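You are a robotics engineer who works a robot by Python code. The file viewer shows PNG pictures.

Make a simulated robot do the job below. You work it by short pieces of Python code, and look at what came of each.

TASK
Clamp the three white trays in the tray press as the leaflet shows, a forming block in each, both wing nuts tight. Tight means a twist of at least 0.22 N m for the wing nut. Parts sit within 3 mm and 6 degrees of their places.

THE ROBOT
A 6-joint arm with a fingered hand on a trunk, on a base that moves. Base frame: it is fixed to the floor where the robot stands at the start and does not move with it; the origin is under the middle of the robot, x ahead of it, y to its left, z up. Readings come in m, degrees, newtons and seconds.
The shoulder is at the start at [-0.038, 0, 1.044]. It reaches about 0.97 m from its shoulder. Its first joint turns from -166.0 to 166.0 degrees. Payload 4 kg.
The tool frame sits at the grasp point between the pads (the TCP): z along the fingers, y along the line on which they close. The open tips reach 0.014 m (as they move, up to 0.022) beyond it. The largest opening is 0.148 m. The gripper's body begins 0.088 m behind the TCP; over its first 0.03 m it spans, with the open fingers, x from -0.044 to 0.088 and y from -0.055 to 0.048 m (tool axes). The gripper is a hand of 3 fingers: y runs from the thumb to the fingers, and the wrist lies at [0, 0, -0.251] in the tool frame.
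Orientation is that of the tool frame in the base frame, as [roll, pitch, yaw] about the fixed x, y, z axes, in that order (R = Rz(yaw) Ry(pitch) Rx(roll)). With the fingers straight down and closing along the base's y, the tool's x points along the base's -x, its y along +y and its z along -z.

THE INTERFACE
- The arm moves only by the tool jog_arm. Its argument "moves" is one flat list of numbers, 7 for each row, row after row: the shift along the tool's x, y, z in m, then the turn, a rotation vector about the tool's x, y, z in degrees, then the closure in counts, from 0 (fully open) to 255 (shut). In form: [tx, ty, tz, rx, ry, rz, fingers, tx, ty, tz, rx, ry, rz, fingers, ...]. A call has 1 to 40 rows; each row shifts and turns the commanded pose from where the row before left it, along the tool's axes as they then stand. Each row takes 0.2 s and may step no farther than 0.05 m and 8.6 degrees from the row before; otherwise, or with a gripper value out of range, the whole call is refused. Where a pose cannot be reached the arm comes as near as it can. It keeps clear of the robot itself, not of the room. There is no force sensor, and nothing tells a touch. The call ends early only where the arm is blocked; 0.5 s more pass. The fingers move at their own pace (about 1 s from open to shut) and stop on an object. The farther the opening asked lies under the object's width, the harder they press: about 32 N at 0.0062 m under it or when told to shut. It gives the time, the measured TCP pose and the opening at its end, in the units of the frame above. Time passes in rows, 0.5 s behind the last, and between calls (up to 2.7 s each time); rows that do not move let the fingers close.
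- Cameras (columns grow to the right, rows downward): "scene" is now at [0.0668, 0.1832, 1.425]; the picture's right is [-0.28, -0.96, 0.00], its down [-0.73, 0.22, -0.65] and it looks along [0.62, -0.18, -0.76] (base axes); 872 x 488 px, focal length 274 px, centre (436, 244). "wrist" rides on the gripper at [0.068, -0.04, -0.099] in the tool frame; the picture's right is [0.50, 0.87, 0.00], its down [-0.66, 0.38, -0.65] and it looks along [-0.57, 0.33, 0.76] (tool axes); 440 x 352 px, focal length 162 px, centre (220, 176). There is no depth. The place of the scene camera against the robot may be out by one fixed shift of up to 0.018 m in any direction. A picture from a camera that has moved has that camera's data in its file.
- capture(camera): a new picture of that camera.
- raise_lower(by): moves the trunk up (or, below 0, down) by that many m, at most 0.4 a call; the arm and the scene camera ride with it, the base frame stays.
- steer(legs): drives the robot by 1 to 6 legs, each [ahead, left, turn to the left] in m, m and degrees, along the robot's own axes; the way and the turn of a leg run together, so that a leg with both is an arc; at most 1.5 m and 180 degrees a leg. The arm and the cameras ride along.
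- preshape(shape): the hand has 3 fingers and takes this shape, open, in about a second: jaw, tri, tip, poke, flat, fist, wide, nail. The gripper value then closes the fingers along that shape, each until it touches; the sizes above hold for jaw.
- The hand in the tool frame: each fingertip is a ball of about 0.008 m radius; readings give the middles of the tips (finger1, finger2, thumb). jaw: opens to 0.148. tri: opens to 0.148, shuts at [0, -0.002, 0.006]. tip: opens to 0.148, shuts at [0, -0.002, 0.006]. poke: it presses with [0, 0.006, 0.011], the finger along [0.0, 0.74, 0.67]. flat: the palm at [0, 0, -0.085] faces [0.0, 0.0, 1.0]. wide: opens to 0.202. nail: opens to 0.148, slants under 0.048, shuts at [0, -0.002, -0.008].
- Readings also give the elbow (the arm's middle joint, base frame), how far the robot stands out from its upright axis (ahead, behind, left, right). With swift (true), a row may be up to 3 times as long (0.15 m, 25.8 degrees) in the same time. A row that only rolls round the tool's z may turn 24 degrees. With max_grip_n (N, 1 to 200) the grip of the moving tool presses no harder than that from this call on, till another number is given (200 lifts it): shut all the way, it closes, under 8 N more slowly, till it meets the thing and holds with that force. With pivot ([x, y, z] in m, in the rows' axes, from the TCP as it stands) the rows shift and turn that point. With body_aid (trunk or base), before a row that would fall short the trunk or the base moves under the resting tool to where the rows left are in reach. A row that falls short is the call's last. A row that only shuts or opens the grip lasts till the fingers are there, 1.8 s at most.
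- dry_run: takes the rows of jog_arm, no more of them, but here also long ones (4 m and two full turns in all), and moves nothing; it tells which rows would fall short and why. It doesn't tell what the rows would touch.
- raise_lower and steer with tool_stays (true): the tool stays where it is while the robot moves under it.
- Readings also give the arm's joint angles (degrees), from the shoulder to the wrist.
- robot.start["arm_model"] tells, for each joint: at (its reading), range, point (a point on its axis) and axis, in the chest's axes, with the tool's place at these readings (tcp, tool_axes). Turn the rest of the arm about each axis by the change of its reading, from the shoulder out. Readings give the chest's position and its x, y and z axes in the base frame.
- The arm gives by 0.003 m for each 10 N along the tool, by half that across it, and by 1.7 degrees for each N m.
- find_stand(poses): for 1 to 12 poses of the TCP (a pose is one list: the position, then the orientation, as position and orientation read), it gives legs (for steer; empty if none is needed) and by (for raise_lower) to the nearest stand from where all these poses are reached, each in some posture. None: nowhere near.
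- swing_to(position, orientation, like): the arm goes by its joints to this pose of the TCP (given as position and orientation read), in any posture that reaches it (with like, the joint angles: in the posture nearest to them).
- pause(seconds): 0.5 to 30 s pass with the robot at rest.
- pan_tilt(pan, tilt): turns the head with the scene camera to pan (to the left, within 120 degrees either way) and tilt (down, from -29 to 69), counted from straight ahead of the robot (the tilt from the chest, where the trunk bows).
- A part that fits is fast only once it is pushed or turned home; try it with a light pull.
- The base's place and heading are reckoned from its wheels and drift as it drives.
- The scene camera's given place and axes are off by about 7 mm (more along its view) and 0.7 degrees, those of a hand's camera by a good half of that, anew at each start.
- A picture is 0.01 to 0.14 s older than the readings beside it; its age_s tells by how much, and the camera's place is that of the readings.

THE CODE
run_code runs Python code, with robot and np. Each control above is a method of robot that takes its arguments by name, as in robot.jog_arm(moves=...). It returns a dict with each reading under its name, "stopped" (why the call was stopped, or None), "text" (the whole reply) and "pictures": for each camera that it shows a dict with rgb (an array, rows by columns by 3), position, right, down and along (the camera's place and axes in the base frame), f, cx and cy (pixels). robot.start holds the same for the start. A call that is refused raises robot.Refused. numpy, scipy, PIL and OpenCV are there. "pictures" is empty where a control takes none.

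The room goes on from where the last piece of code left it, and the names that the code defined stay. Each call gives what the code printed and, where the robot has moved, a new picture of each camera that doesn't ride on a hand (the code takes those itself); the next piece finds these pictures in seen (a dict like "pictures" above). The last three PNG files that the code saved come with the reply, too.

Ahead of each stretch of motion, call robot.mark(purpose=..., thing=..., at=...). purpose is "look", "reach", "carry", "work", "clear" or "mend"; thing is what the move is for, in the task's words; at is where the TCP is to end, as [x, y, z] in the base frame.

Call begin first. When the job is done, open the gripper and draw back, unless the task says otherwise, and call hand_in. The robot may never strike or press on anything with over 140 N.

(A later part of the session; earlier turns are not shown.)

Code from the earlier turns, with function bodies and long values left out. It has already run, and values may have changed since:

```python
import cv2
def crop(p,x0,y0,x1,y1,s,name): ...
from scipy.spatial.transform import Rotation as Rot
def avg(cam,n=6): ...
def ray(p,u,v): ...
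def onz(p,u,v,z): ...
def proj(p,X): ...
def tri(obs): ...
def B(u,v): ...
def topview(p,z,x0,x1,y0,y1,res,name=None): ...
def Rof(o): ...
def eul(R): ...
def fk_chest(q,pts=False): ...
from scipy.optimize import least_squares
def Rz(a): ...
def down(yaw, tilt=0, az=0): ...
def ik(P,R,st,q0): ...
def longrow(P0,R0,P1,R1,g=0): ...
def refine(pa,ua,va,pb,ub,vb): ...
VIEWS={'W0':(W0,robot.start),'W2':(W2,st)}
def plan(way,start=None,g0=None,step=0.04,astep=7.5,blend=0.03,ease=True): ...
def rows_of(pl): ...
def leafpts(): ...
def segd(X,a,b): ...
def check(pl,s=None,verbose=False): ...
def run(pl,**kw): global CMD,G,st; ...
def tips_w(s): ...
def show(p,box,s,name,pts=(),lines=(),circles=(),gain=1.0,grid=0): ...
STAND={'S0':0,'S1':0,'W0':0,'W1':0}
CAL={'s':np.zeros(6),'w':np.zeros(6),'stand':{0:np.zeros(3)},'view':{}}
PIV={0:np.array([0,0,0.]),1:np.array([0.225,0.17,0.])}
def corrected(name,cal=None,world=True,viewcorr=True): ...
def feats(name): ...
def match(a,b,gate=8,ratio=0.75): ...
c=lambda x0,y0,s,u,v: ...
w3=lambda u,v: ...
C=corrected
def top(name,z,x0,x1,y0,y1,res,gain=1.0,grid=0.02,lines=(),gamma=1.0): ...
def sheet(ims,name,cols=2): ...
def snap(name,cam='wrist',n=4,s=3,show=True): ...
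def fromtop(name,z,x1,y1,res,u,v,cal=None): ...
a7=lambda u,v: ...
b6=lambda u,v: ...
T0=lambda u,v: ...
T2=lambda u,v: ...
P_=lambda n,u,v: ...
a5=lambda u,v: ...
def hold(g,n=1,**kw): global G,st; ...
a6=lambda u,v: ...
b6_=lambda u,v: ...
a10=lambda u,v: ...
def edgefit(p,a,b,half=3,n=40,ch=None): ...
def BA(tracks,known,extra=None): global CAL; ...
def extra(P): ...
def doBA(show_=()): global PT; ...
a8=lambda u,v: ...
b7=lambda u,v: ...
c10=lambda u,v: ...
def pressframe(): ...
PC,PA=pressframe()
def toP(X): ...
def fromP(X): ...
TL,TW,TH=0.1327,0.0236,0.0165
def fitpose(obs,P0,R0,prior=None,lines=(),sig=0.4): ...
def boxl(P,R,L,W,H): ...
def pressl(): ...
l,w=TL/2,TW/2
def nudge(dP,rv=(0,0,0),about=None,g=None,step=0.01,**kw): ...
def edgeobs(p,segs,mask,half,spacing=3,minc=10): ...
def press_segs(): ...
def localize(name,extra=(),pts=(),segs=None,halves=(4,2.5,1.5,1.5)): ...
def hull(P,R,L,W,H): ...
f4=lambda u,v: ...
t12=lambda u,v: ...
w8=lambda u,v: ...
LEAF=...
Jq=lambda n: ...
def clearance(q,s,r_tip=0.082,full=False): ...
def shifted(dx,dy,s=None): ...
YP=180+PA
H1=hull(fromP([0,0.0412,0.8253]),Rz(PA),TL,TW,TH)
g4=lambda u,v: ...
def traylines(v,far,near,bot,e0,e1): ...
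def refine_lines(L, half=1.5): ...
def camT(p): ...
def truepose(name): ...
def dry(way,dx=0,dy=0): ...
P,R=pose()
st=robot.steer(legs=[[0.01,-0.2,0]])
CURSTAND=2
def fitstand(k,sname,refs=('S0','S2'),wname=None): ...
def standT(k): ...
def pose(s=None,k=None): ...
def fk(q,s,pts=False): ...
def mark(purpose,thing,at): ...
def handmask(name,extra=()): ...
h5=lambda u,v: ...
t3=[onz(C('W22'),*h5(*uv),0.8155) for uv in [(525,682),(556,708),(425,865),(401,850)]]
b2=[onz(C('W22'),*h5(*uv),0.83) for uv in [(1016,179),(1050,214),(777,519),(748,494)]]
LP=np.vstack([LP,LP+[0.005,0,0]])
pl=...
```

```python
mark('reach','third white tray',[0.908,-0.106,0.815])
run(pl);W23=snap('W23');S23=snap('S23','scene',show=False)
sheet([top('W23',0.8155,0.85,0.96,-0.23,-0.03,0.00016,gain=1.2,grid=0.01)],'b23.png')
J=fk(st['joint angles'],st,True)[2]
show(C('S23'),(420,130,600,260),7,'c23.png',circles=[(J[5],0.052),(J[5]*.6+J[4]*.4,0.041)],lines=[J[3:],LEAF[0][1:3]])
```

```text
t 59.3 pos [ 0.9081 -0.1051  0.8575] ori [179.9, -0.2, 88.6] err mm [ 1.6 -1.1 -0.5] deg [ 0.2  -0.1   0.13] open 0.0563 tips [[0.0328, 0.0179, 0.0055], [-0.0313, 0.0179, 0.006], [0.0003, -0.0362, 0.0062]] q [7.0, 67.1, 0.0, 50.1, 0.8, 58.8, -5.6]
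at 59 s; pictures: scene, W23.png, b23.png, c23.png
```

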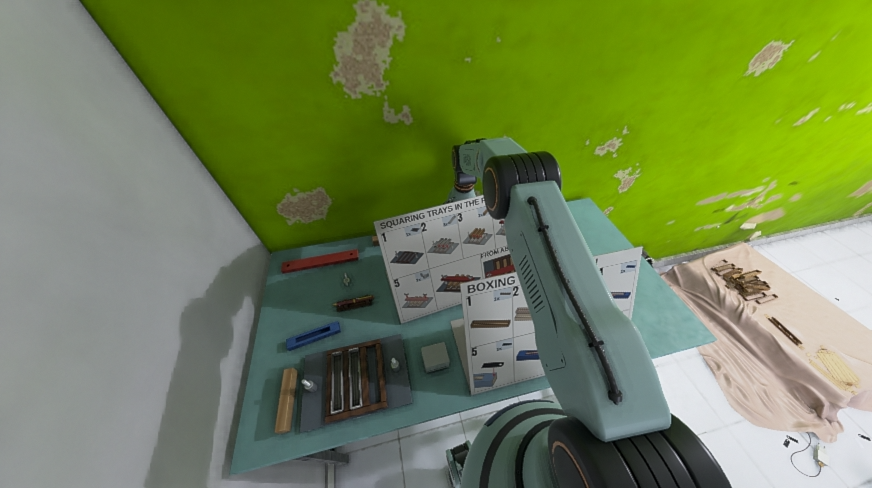

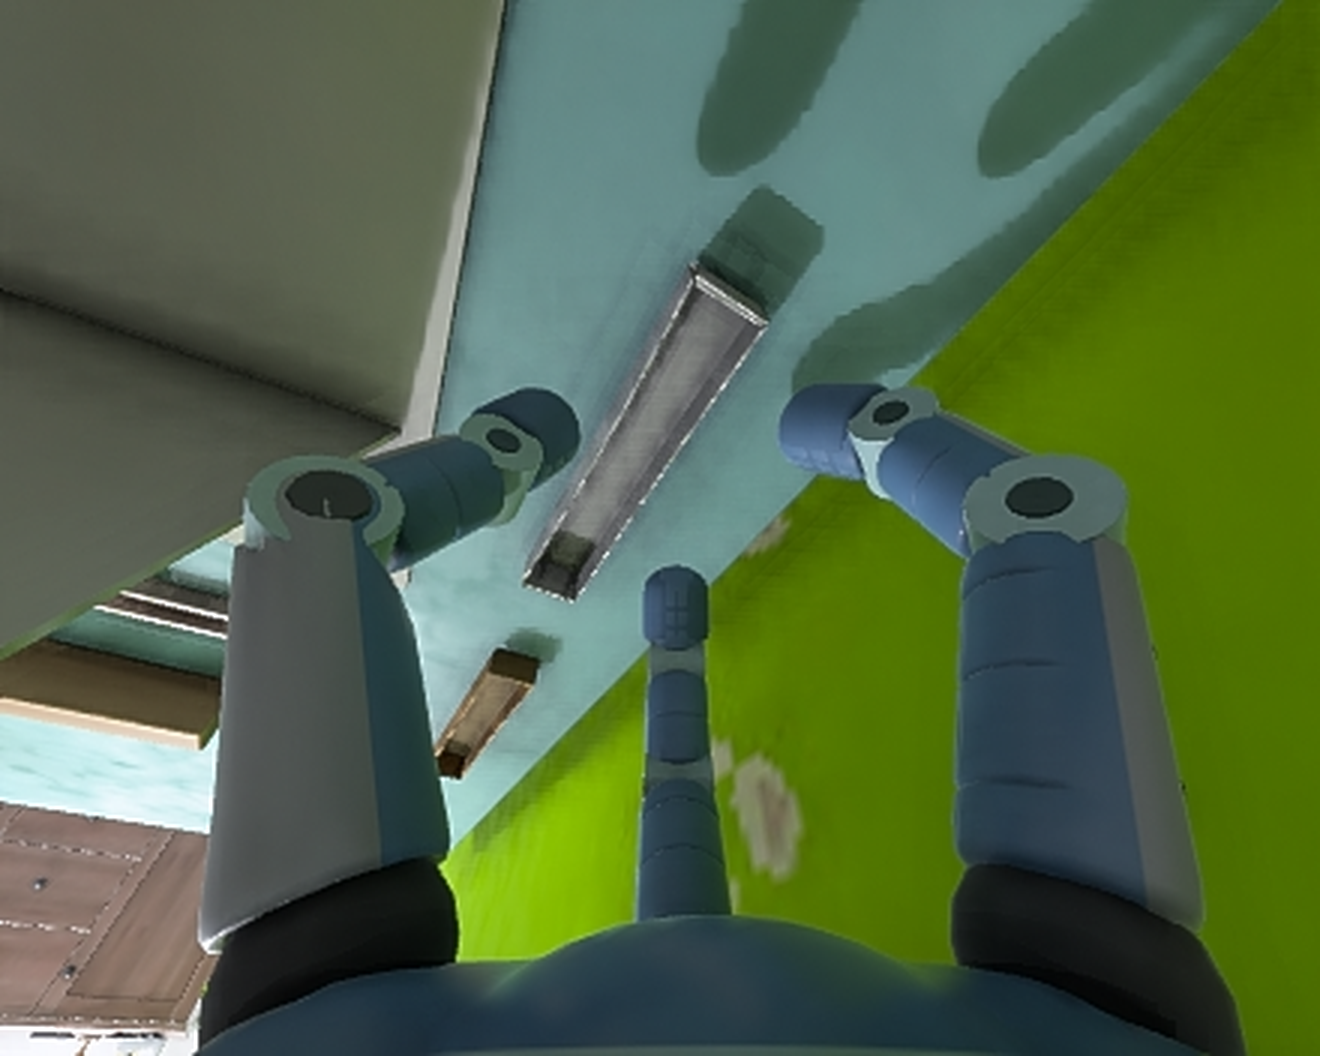

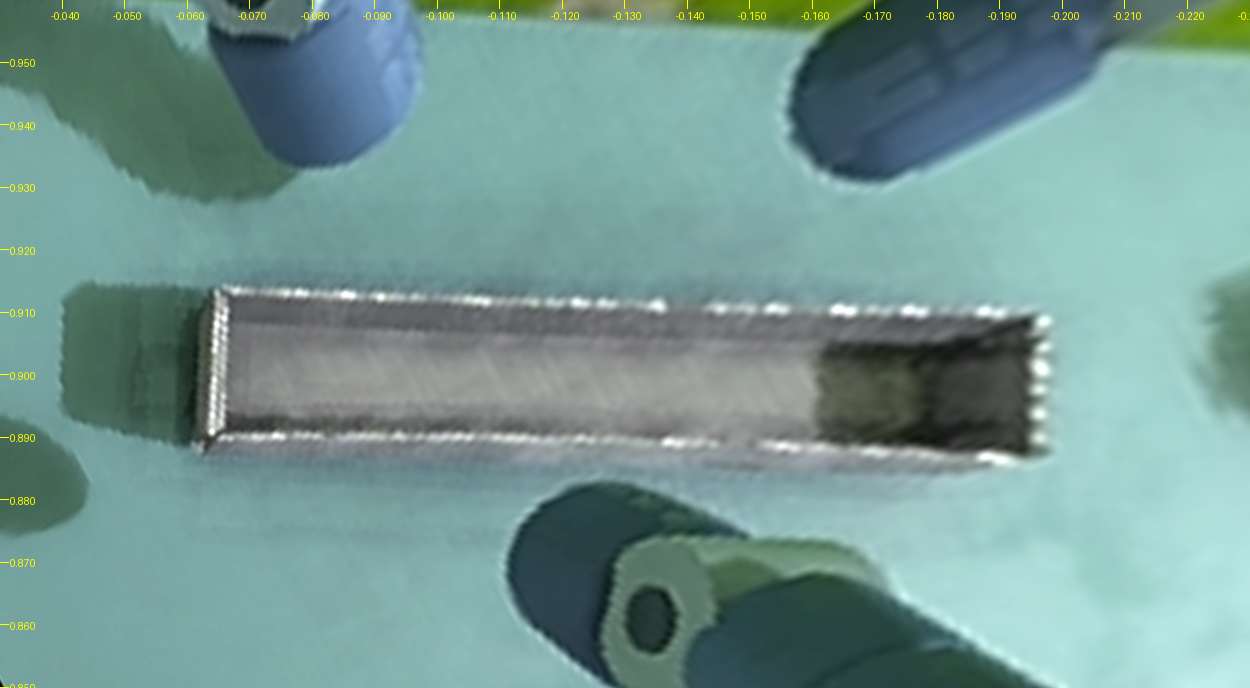

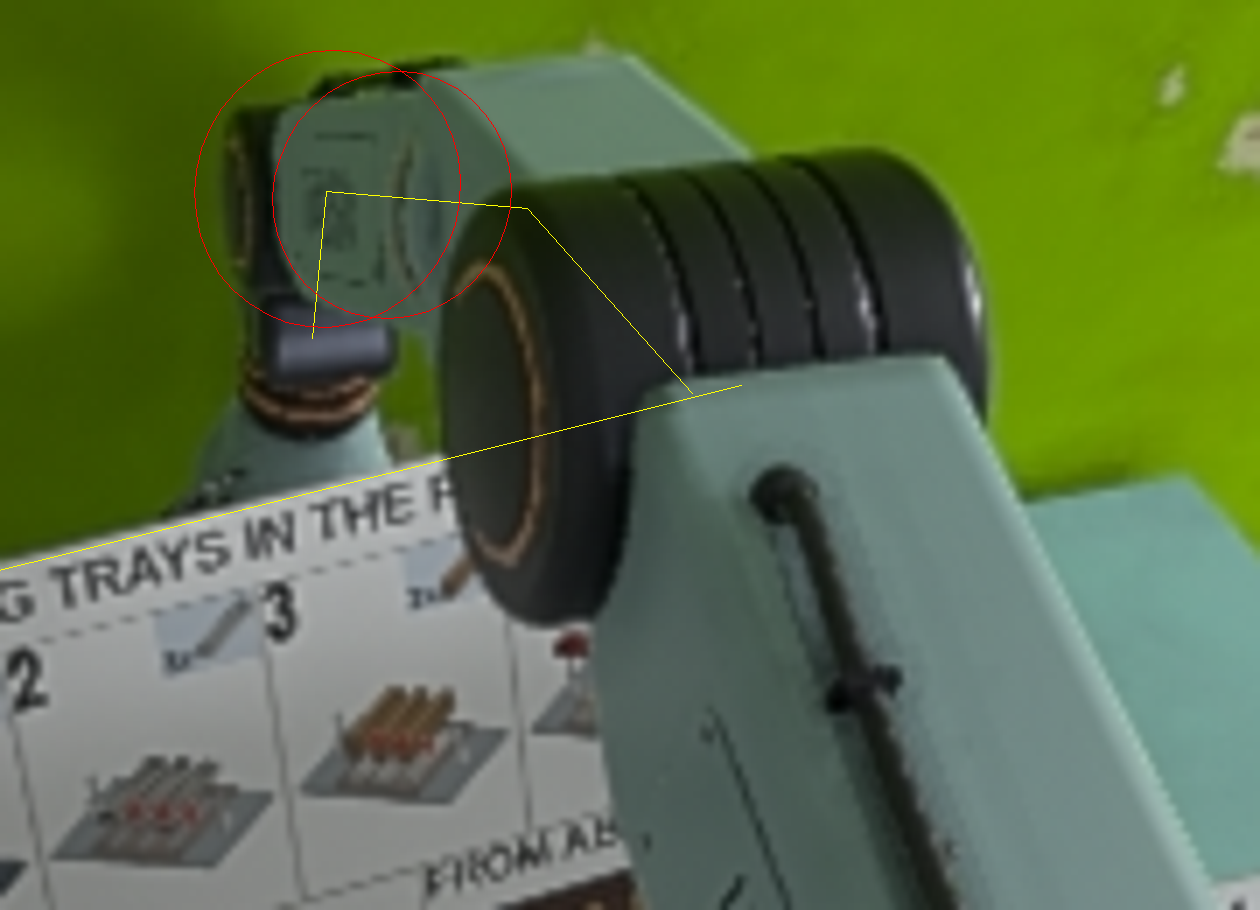

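```python
print(truepose('W23')[0],pose()[0])
pl=plan([([0.9068,-0.107,0.84],down(88.4),160),([0.9068,-0.107,0.8142],down(88.4),160)],step=0.018,blend=0.01,start=truepose('W23'))
check(pl);run(pl)
W24=snap('W24',show=False);print(truepose('W24')[0])
sheet([top('W24',0.8155,0.85,0.96,-0.23,-0.03,0.00016,gain=1.2,grid=0.01)],'b24.png')
```

```text
[ 0.9066 -0.1043  0.8563] [ 0.9081 -0.1051  0.8575]
rows 4 ik err 0.0 leaflet clearance ('fore', 0.021, array([ 0.907, -0.107,  0.814])) q end [ 7. 72.  0. 48.  1. 57. -5.]
t 60.5 pos [ 0.9067 -0.1081  0.815 ] ori [-179.9, 0.2, 88.1] err mm [-0.1 -1.1  0.8] deg [-0.2   0.11 -0.27] open 0.055 tips [[0.0309, 0.0181, 0.0064], [-0.0313, 0.0179, 0.006], [0.0006, -0.0348, 0.0067]] q [7.1, 71.6, 0.0, 47.7, 0.3, 56.7, -4.9]
[ 0.9068 -0.1074  0.816 ]
at 61 s; pictures: scene, b24.png
```

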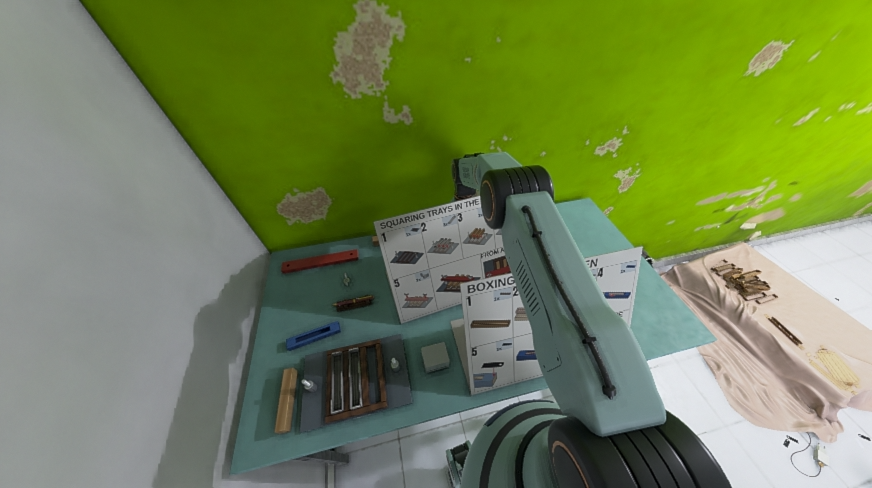

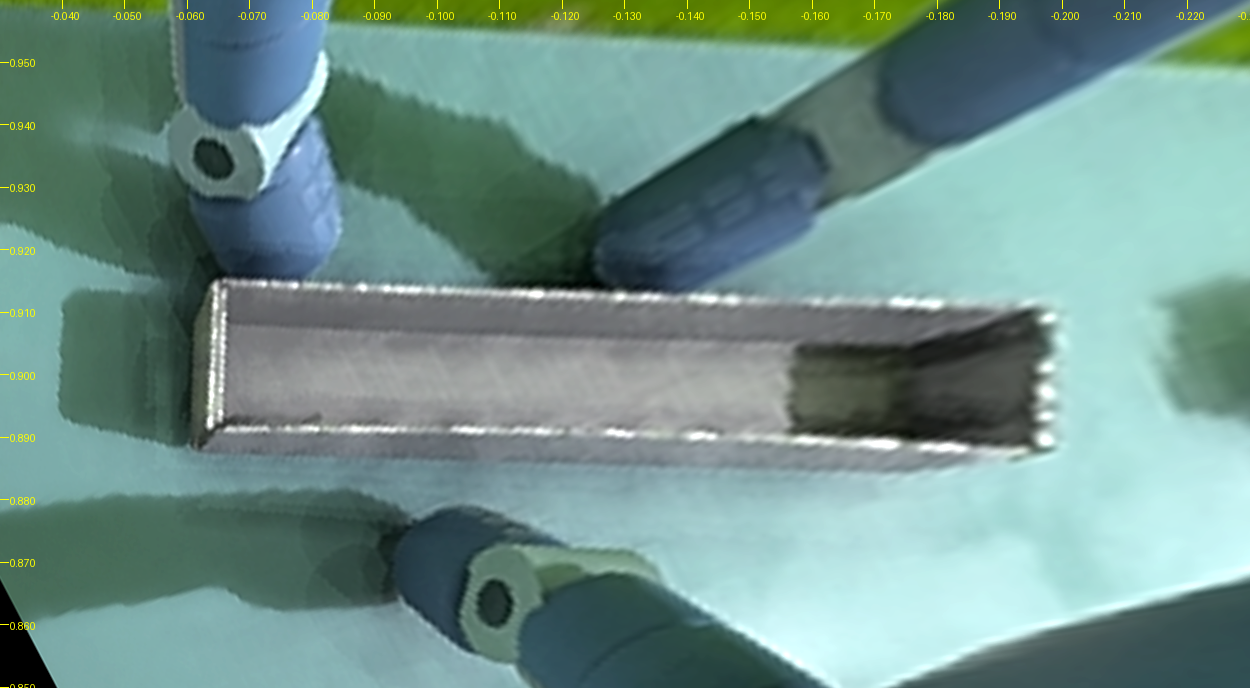

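```python
st=robot.jog_arm(moves=[0,0,0.0006,0,0,0,160]+[0,0,0,0,0,0,200]*5,max_grip_n=8);G=200
print(st['clock'],pose()[0],st['opening'],st['fingertips'])
W25=snap('W25',show=False);P,R=truepose('W25')
show(C('W25'),(150,60,300,240),6,'grip5.png',circles=[(P+R@np.array(t),0.008) for t in st['fingertips']],gain=1.2,grid=10)
```

```text
62.5 [ 0.9071 -0.107   0.8159] 0.0349 [[0.0159, 0.0107, 0.0042], [-0.0168, 0.0106, 0.0041], [0.0003, -0.0236, 0.0048]]
at 63 s; pictures: scene, grip5.png
```

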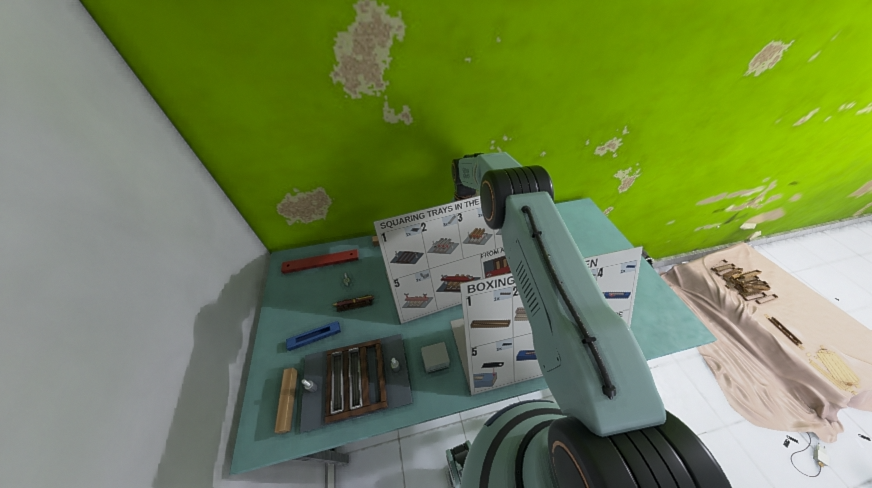

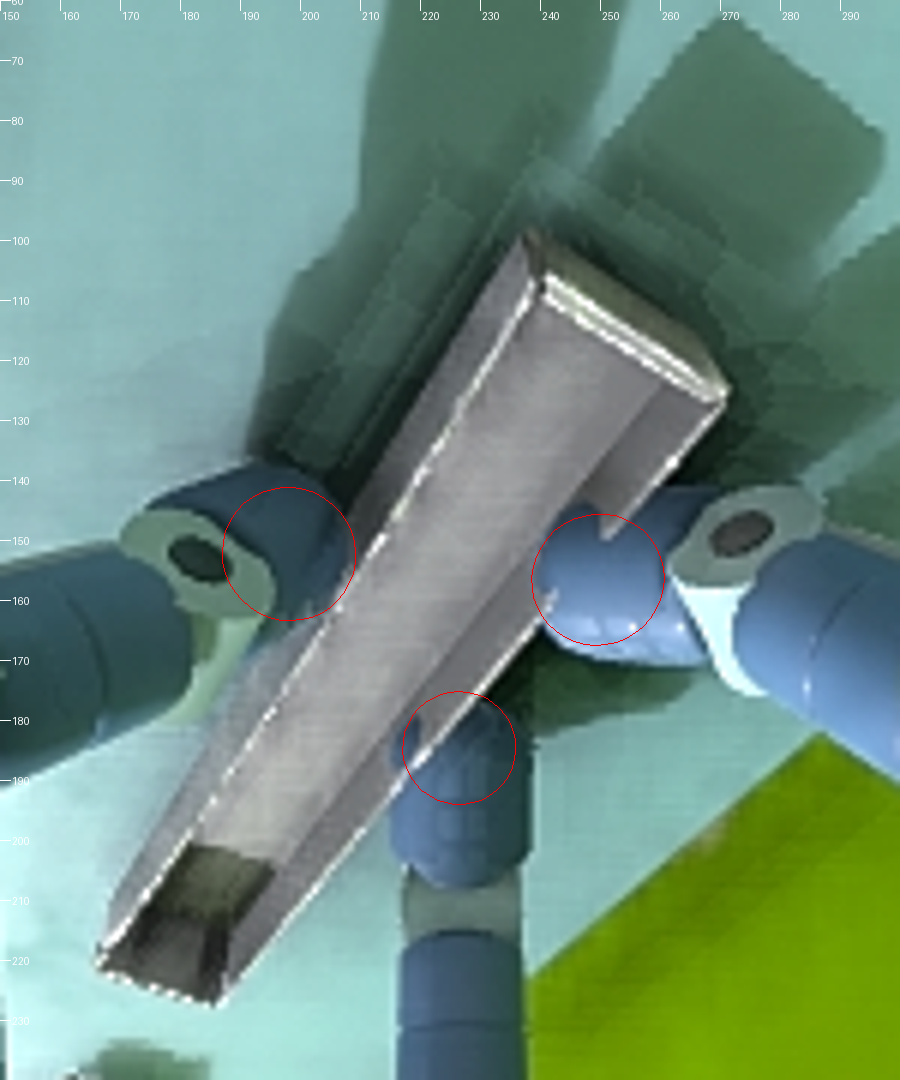

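```python
mark('carry','third white tray',fromP([-0.024,-0.037,0.832]))
P,R=pose()
pl=plan([(P+[0,0,0.03],R,200)],step=0.008);run(pl)
W26=snap('W26',show=False);P,R=truepose('W26')
show(C('W26'),(150,60,300,240),6,'grip6.png',circles=[(P+R@np.array(t),0.008) for t in st['fingertips']],gain=1.2,grid=10)
```

```text
t 64.0 pos [ 0.9093 -0.1081  0.8456] ori [-179.9, 0.3, 88.1] err mm [ 2.2 -1.1 -0.3] deg [ 0. -0. -0.] open 0.0345 tips [[0.0135, 0.0095, 0.0023], [-0.0149, 0.0112, 0.0029], [-0.0002, -0.0246, 0.0052]] q [7.1, 68.4, 0.0, 49.4, 0.3, 58.2, -4.9]
at 64 s; pictures: scene, grip6.png
```

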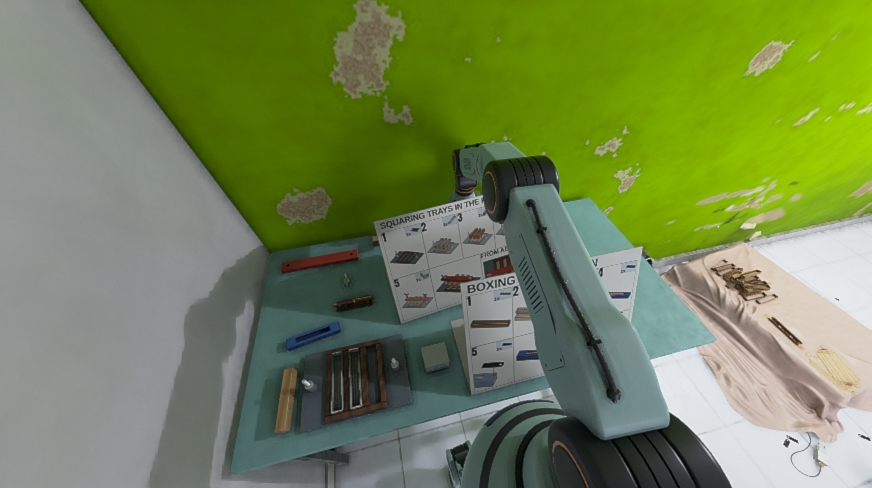

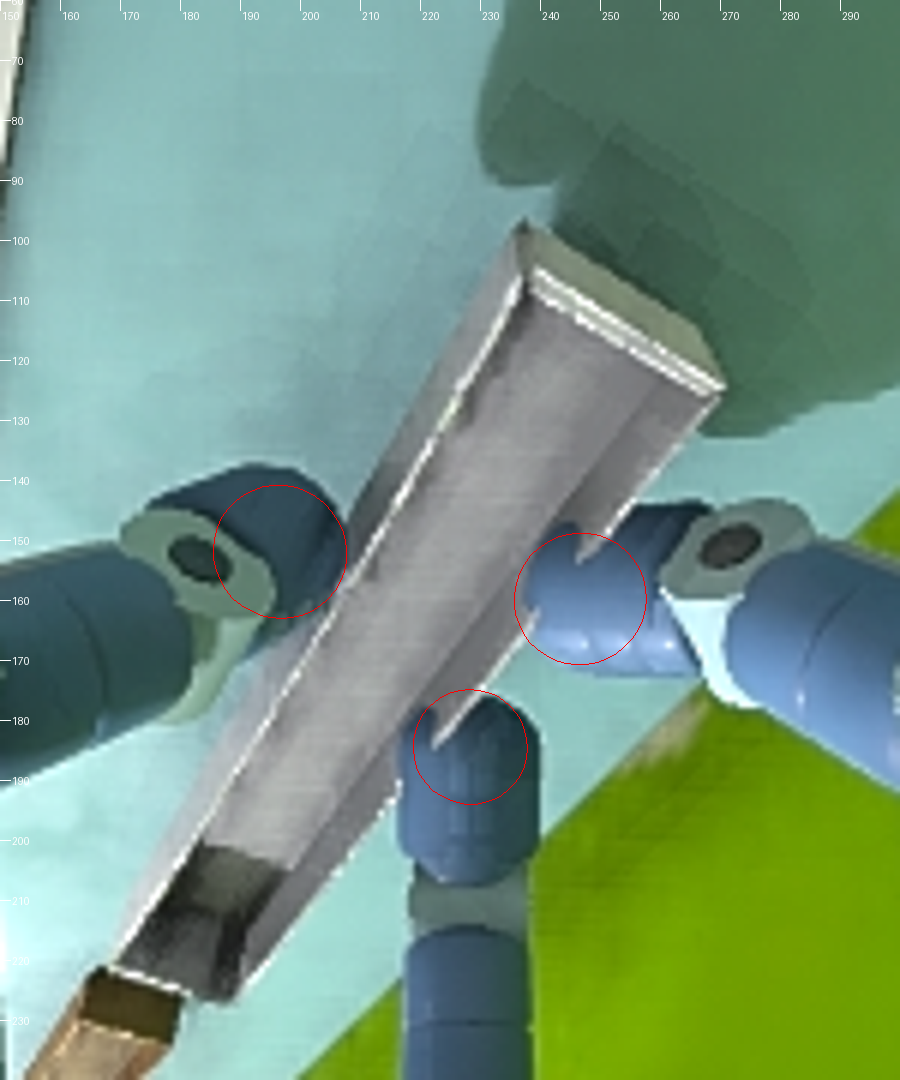

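```python
mark('mend','third white tray',[0.907,-0.107,0.815])
rows=[0,0,0.008,0,0,0,200, 0,0,0.010,0,0,0,200, 0,0,0.007,0,0,0,200, 0,0,0.004,0,0,0,200, 0,0,0,0,0,0,178, 0,0,0.0015,0,0,0,178, 0,0,0,0,0,0,178]
st=robot.jog_arm(moves=rows);G=178;print(st['clock'],pose()[0],st['opening'],st['fingertips'])
hold(198,5,max_grip_n=4)
W27=snap('W27',show=False);P,R=truepose('W27');print(P)
show(C('W27'),(150,60,300,240),6,'grip7.png',circles=[(P+R@np.array(t),0.008) for t in st['fingertips']],gain=1.2,grid=10)
```

```text
66.0 [ 0.9055 -0.1077  0.8154] 0.0444 [[0.0247, 0.0154, 0.0058], [-0.0249, 0.0146, 0.0059], [-0.0003, -0.0302, 0.0052]]
t 67.4 stopped None pos [0.9068, -0.1143, 0.815] [-179.9, 0.3, 88.1] open 0.0354 tips [[0.0188, 0.0114, 0.0045], [-0.0193, 0.0113, 0.0054], [-0.0002, -0.025, 0.0049]]
[ 0.9055 -0.1083  0.8154]
at 67 s; pictures: scene, grip7.png
```

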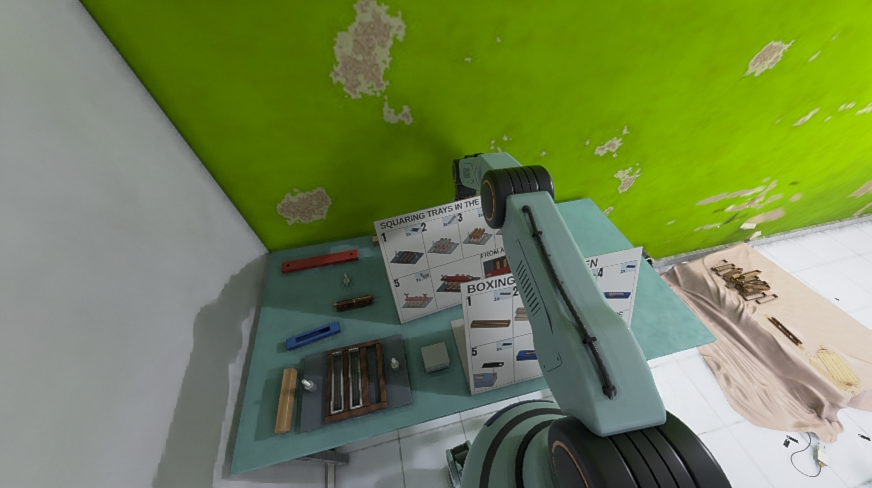

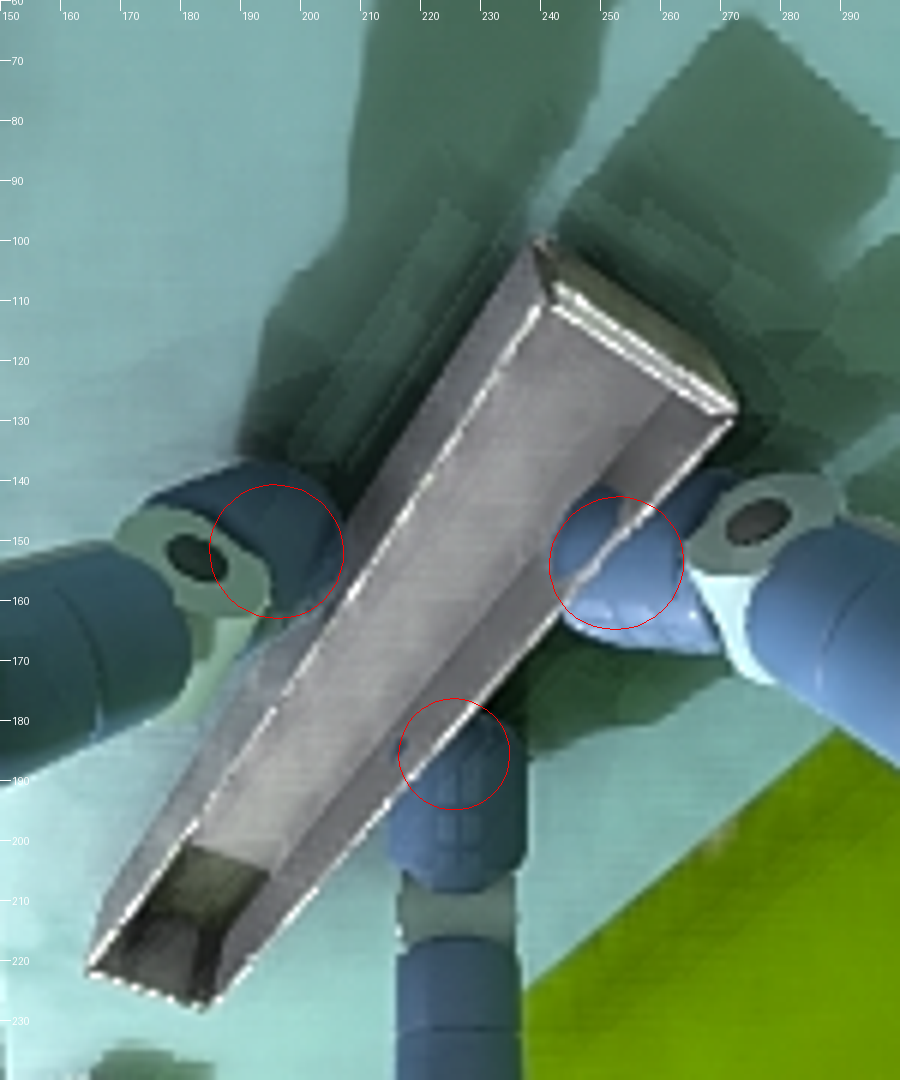

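```python
mark('carry','third white tray',fromP([-0.024,-0.037,0.832]))
P,R=pose()
pl=plan([(P+[0,0,0.03],R,198)],step=0.008);run(pl)
W28=snap('W28',show=False);P,R=truepose('W28')
show(C('W28'),(150,60,300,240),6,'grip8.png',circles=[(P+R@np.array(t),0.008) for t in st['fingertips']],gain=1.2,grid=10)
pl=plan([([0.905,-0.104,0.95],down(88.4),198),([0.90,-0.10,1.02],down(88.4),198),([0.886,-0.085,1.10],down(90),198),([0.83,-0.02,1.135],down(98),198),([0.70,0.16,1.125],down(135),198),([0.60,0.27,1.06],down(165),198),(fromP([0.0,-0.02,0.95]),down(YP),198),(fromP([-0.026,-0.036,0.90]),down(YP),198),(fromP([-0.026,-0.0365,0.845]),down(YP),198)],step=0.04,blend=0.025)
qs=check(pl,verbose=True);print(robot.dry_run(moves=rows_of(pl))['text'][:200])
def heldclear(pl,pts):
    m=9
    for P,R,g in pl[1]:
        X=P+np.array(pts)@R.T;m=min(m,np.linalg.norm(X[:,None]-LP[None],axis=2).min())
    return m
print(heldclear(pl,[[x,y,0.016] for x in np.linspace(-0.093,0.042,8) for y in(-0.018,0.008)]))
```

```text
t 68.7 pos [ 0.9072 -0.109   0.8439] ori [-179.9, 0.3, 88.1] err mm [ 1.7 -1.3 -1.1] deg [ 0. -0. -0.] open 0.0344 tips [[0.0172, 0.011, 0.0053], [-0.0197, 0.0107, 0.0053], [-0.0013, -0.0252, 0.0061]] q [7.1, 68.6, 0.0, 49.2, 0.3, 58.2, -4.9]
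[ 0.907 -0.108  0.866] [ 7. 66.  0. 50.  0. 59. -5.] 0.0 ('fore', 0.061)
[ 0.906 -0.106  0.906] [ 7. 62.  0. 52.  0. 62. -5.] 0.0 ('cam', 0.064)
[ 0.905 -0.104  0.946] [ 7. 59.  0. 52.  1. 65. -5.] 0.0 ('cam', 0.048)
[ 0.902 -0.102  0.986] [ 7. 55.  0. 52.  1. 69. -5.] 0.0 ('th', 0.049)
[ 0.898 -0.098  1.026] [ 7. 52.  0. 52.  0. 72. -5.] 0.0 ('th', 0.039)
[ 0.892 -0.091  1.065] [ 6. 49.  0. 52.  0. 76. -5.] 0.0 ('th', 0.046)
[ 0.881 -0.079  1.099] [ 5. 45.  0. 53.  0. 78. -5.] 0.0 ('tht', 0.055)
[ 0.859 -0.054  1.117] [ 3. 39.  0. 61.  0. 76. -6.] 0.0 ('tht', 0.05)
[ 0.835 -0.025  1.131] [ 0. 34.  0. 68.  0. 74. -7.] 0.0 ('tht', 0.051)
[0.811 0.006 1.134] [ -3.  30.   0.  74.  -0.  72. -10.] 0.0 ('tht', 0.05)
[0.787 0.039 1.132] [ -6.  27.   0.  80.  -0.  69. -13.] 0.0 ('f1t', 0.049)
[0.764 0.072 1.13 ] [-10.  24.   0.  85.  -1.  67. -16.] 0.0 ('f2t', 0.046)
[0.74  0.104 1.128] [-14.  22.   0.  89.  -1.  65. -18.] 0.0 ('f2t', 0.046)
[0.717 0.137 1.126] [-19.  20.   0.  92.  -1.  64. -21.] 0.0 ('f2t', 0.053)
[0.693 0.168 1.12 ] [-23.  19.   0.  96.  -2.  62. -23.] 0.0 ('f2t', 0.061)
[0.668 0.195 1.104] [-27.  19.   0.  99.  -2.  59. -26.] 0.0 ('f2t', 0.074)
[0.643 0.222 1.088] [-31.  19.   0. 102.  -3.  56. -29.] 0.0 ('f2', 0.096)
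[0.618 0.25  1.072] [-36.  19.   0. 105.  -3.  53. -32.] 0.0 ('f2t', 0.125)
[0.594 0.269 1.051] [-39.  20.   0. 108.  -3.  49. -34.] 0.0 ('f2t', 0.148)
[0.569 0.274 1.02 ] [-42.  21.   0. 112.  -4.  44. -34.] 0.0 ('f2t', 0.158)
[0.544 0.277 0.989] [-44.  23.   0. 117.  -5.  38. -35.] 0.0 ('f2t', 0.167)
[0.52  0.279 0.957] [-46.  25.   0. 121.  -6.  32. -35.] 0.0 ('tht', 0.172)
[0.5   0.273 0.923] [-48.  28.   0. 125.  -7.  25. -33.] 0.0 ('tht', 0.171)
[0.488 0.267 0.887] [-48.  32.   0. 127.  -9.  19. -30.] 0.0 ('tht', 0.162)
[0.487 0.266 0.857] [-48.  37.   0. 126. -12.  14. -27.] 0.0 ('tht', 0.151)
[0.487 0.266 0.845] [-48.  39.   0. 126. -13.  13. -26.] 0.0 ('tht', 0.148)
rows 26 ik err 0.0 leaflet clearance ('th', 0.039, array([ 0.898, -0.098,  1.026])) q end [-48.  39.   0. 126. -13.  13. -26.]
every row is in reach
fingertips at the last pose, as now bent (base frame): [[0.471, 0.272, 0.84], [0.508, 0.27, 0.84], [0.487, 0.235, 0.839]]
0.034409522746070176
at 69 s; pictures: scene, grip8.png
```

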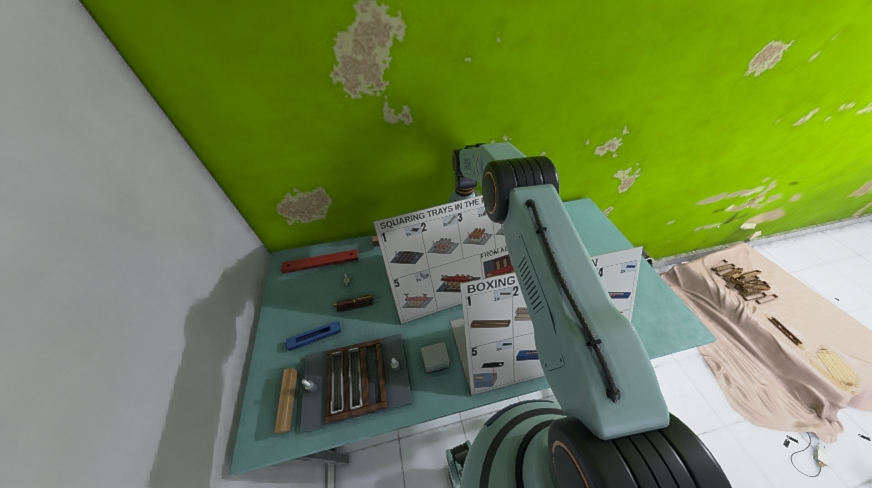

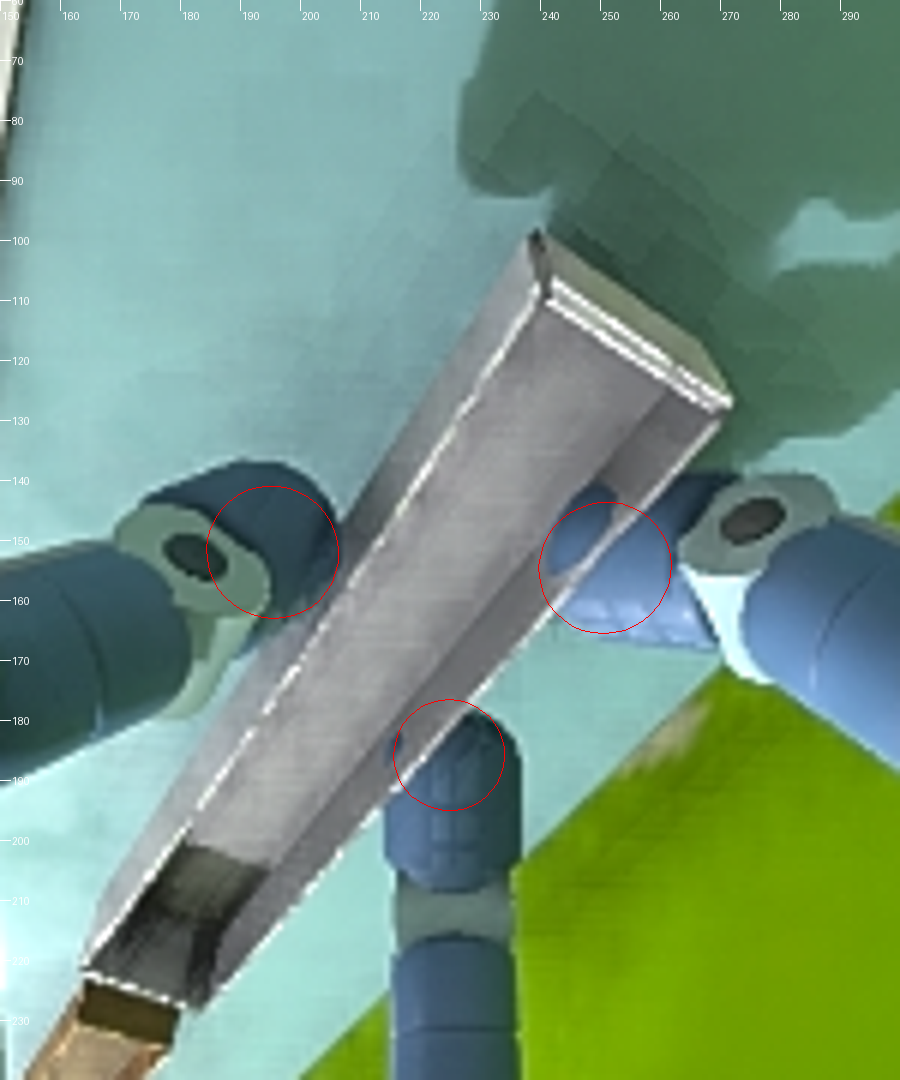

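```python
run(pl);W29=snap('W29',show=False)
Pt=fromP([0,-0.042,0.845]);Rt=Rz(PA)
H2=hull(fromP([0,0,0.8253]),Rz(PA),TL,TW,TH)
localize('W29',[hull(Pt,Rt,TL,TW,TH),H1,H2])
show(C('W29'),(0,0,440,260),4,'a29.png',lines=pressl()[3:],gain=1.3,grid=10)
```

```text
t 74.4 pos [0.4858 0.2656 0.8442] ori [-179.8, 0.2, 177.1] err mm [-1.2 -0.3 -0.8] deg [-0.21 -0.19 -0.01] open 0.0343 tips [[0.0196, 0.011, 0.0047], [-0.02, 0.0113, 0.0058], [-0.0013, -0.0252, 0.0061]] q [-48.0, 38.8, 0.0, 125.9, -14.5, 13.1, -24.7]
W29 corr mm [-0.4 -0.3 -0.7] deg [-0.12  0.14 -0.11] n [85 45  7  5 41 20  1  3] med 0.11 sd [0.32 0.34 0.36]
at 74 s; pictures: scene, a29.png
```

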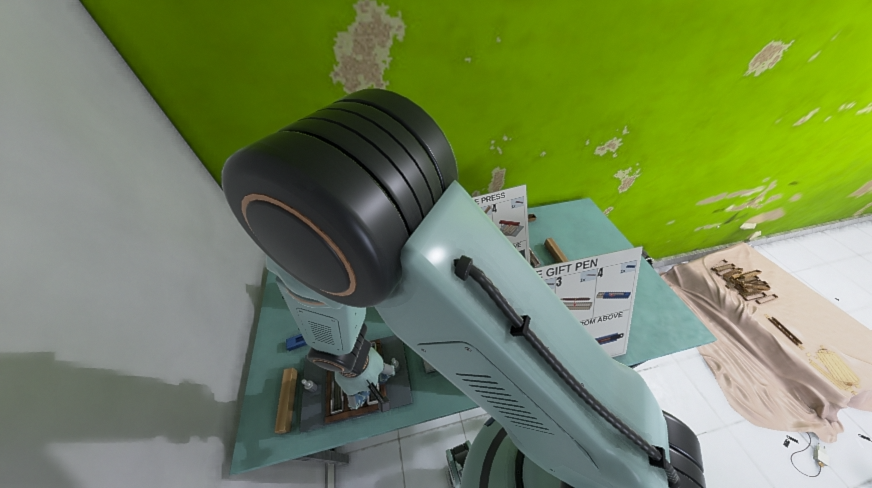

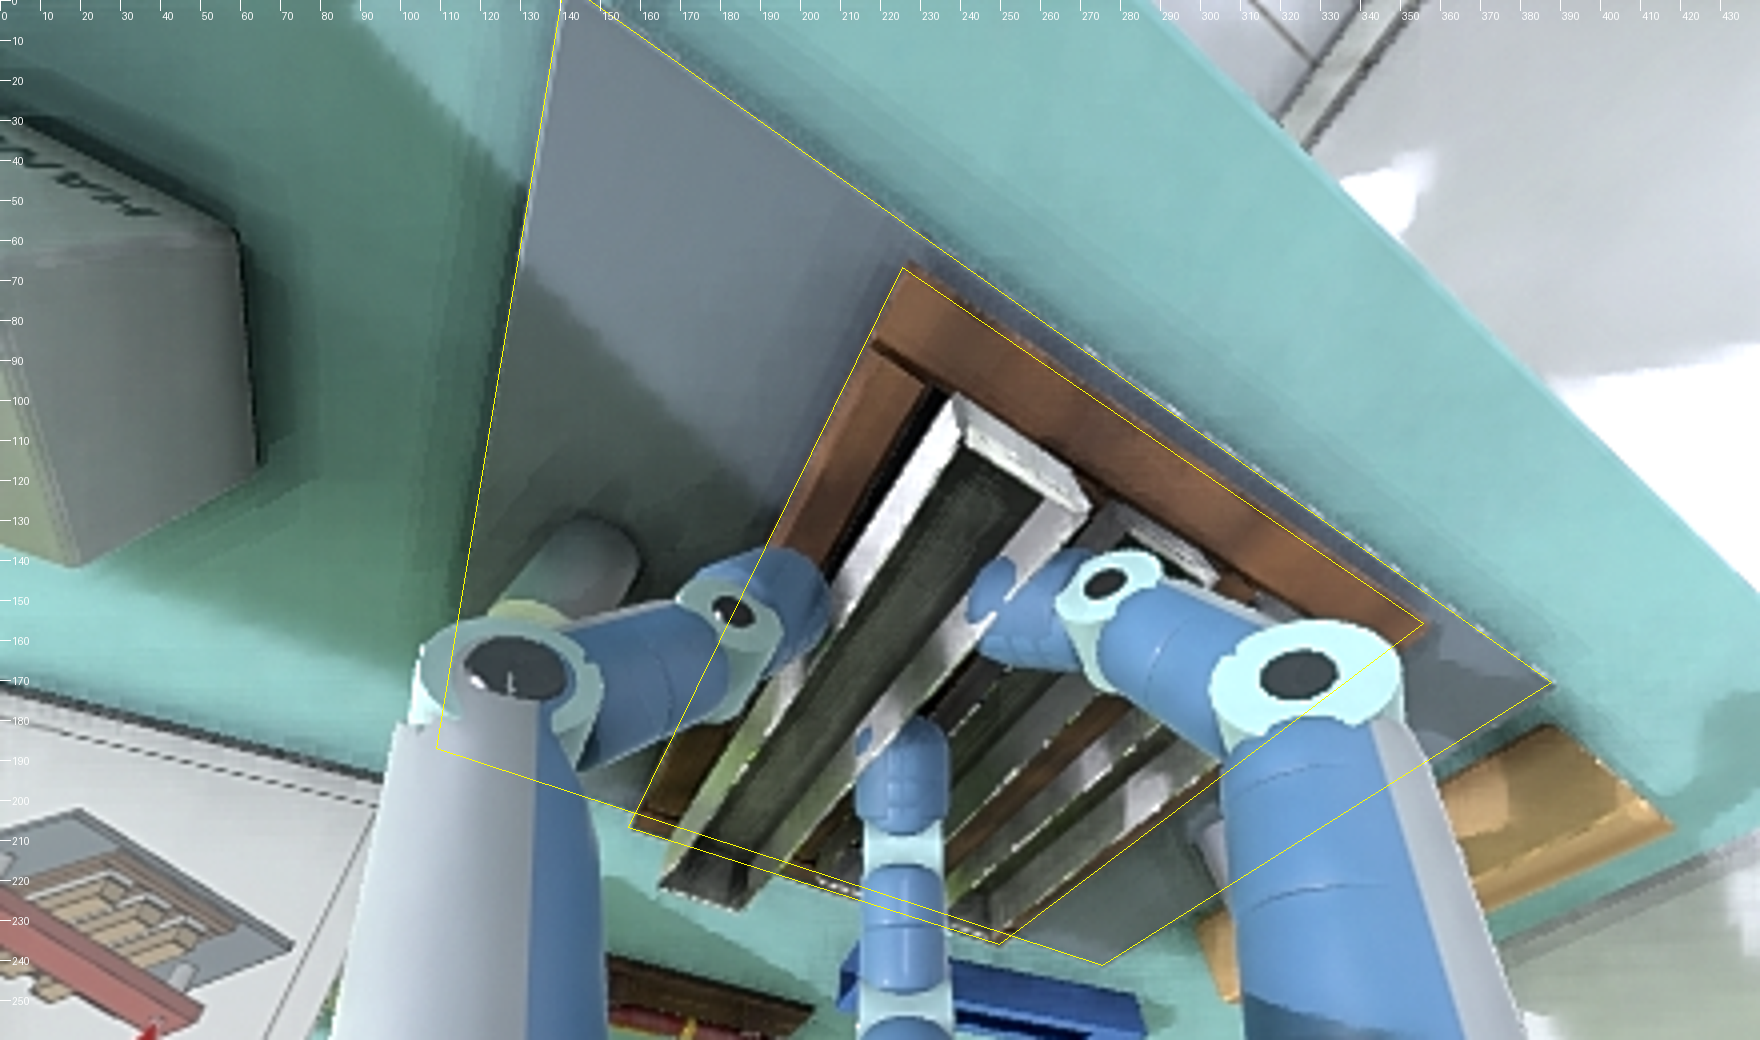

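```python
L=traylines('W29',[g4(1078,534),g4(1030,590),g4(930,700),g4(770,882)],[g4(950,473),g4(880,575),g4(800,692),g4(690,848)],[g4(938,415),g4(895,477),g4(845,552)],[g4(978,418),g4(1075,490)],[g4(672,891),g4(732,909)])
L=[x for x in L if not(x[1]==(-l,-w,0))]+[('W29',(-l+.0015,-w,0),(-l+.0015,w,0),g4(978,452)),('W29',(-l+.0015,-w,0),(-l+.0015,w,0),g4(1066,511))]
L=refine_lines(L,1.2)
P,R=truepose('W29')
Pt,Rt=fitpose([],fromP([0,-0.042,0.844]),Rz(PA),lines=L,prior=lambda Pq,Rq:[((R.T@(Pq-P))[1]+0.006)/0.001,((R.T@(Pq-P))[2]+0.0)/0.001])
print('tray in press',toP(Pt),eul(Rz(-PA)@Rt),'in tool',R.T@(Pt-P),P)
show(C('W29'),(140,60,300,240),7,'a29.png',gain=1.1,lines=boxl(Pt,Rt,TL,TW,TH)+pressl()[:1],grid=10)
```

```text
fit rms 1.03 sd mm [0.24 0.2  0.45] deg [0.69 0.33 0.21]
tray in press [-0.0039 -0.043   0.8458] [-4.4016  1.0012 -1.8909] in tool [-0.0231 -0.0061 -0.0013] [0.4859 0.2656 0.8444]
at 74 s; pictures: a29.png
```

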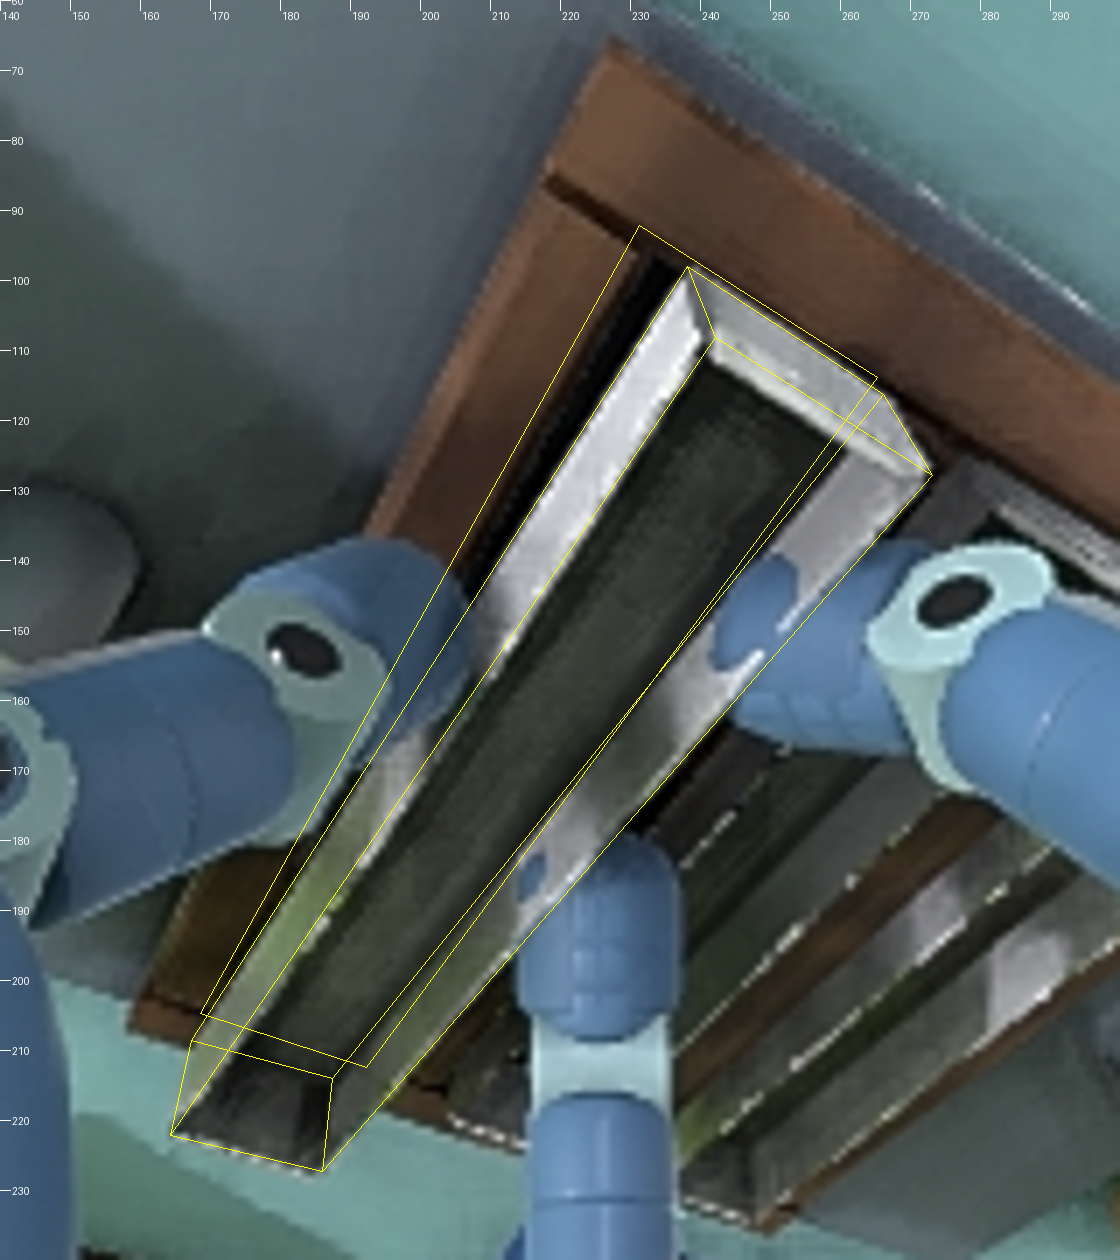

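```python
P29,R29=truepose('W29');inh=(R29.T@(Pt-P29),R29.T@Rt)
nudge(Rz(PA)@[0.0039,0.0011,-0.0105],Rz(PA)@[2.5,-1.0,1.9],about=Pt,step=0.004)
W30=snap('W30',show=False)
localize('W30',[hull(Pt-[0,0,.01],Rt,TL,TW,TH),H1,H2])
P,R=truepose('W30');Pt2=P+R@inh[0];Rt2=R@inh[1];print(toP(Pt2),eul(Rz(-PA)@Rt2),P)
show(C('W30'),(90,40,380,260),5,'a30.png',lines=pressl()[3:]+pressl()[:1]+boxl(Pt2,Rt2,TL,TW,TH)[:1],gain=1.2,grid=10)
```

```text
t 75.7 pos [0.49   0.2661 0.835 ] ori [177.8, 0.9, 178.8] err mm [0.4 0.3 1.5] deg [-0.08  0.34 -0.17] open 0.0341 tips [[0.0196, 0.011, 0.0047], [-0.02, 0.0113, 0.0058], [-0.0013, -0.0252, 0.0061]] q [-46.9, 40.0, 0.0, 126.6, -13.5, 8.7, -28.3]
W30 corr mm [-0.8 -0.8 -0.6] deg [-0.14  0.01  0.01] n [73 57  8 14 43 13  3  3] med 0.31 sd [0.26 0.3  0.3 ]
[ 0.0004 -0.0406  0.8346] [-1.8835  0.2147 -0.0015] [0.4902 0.267  0.8332]
at 76 s; pictures: scene, a30.png
```

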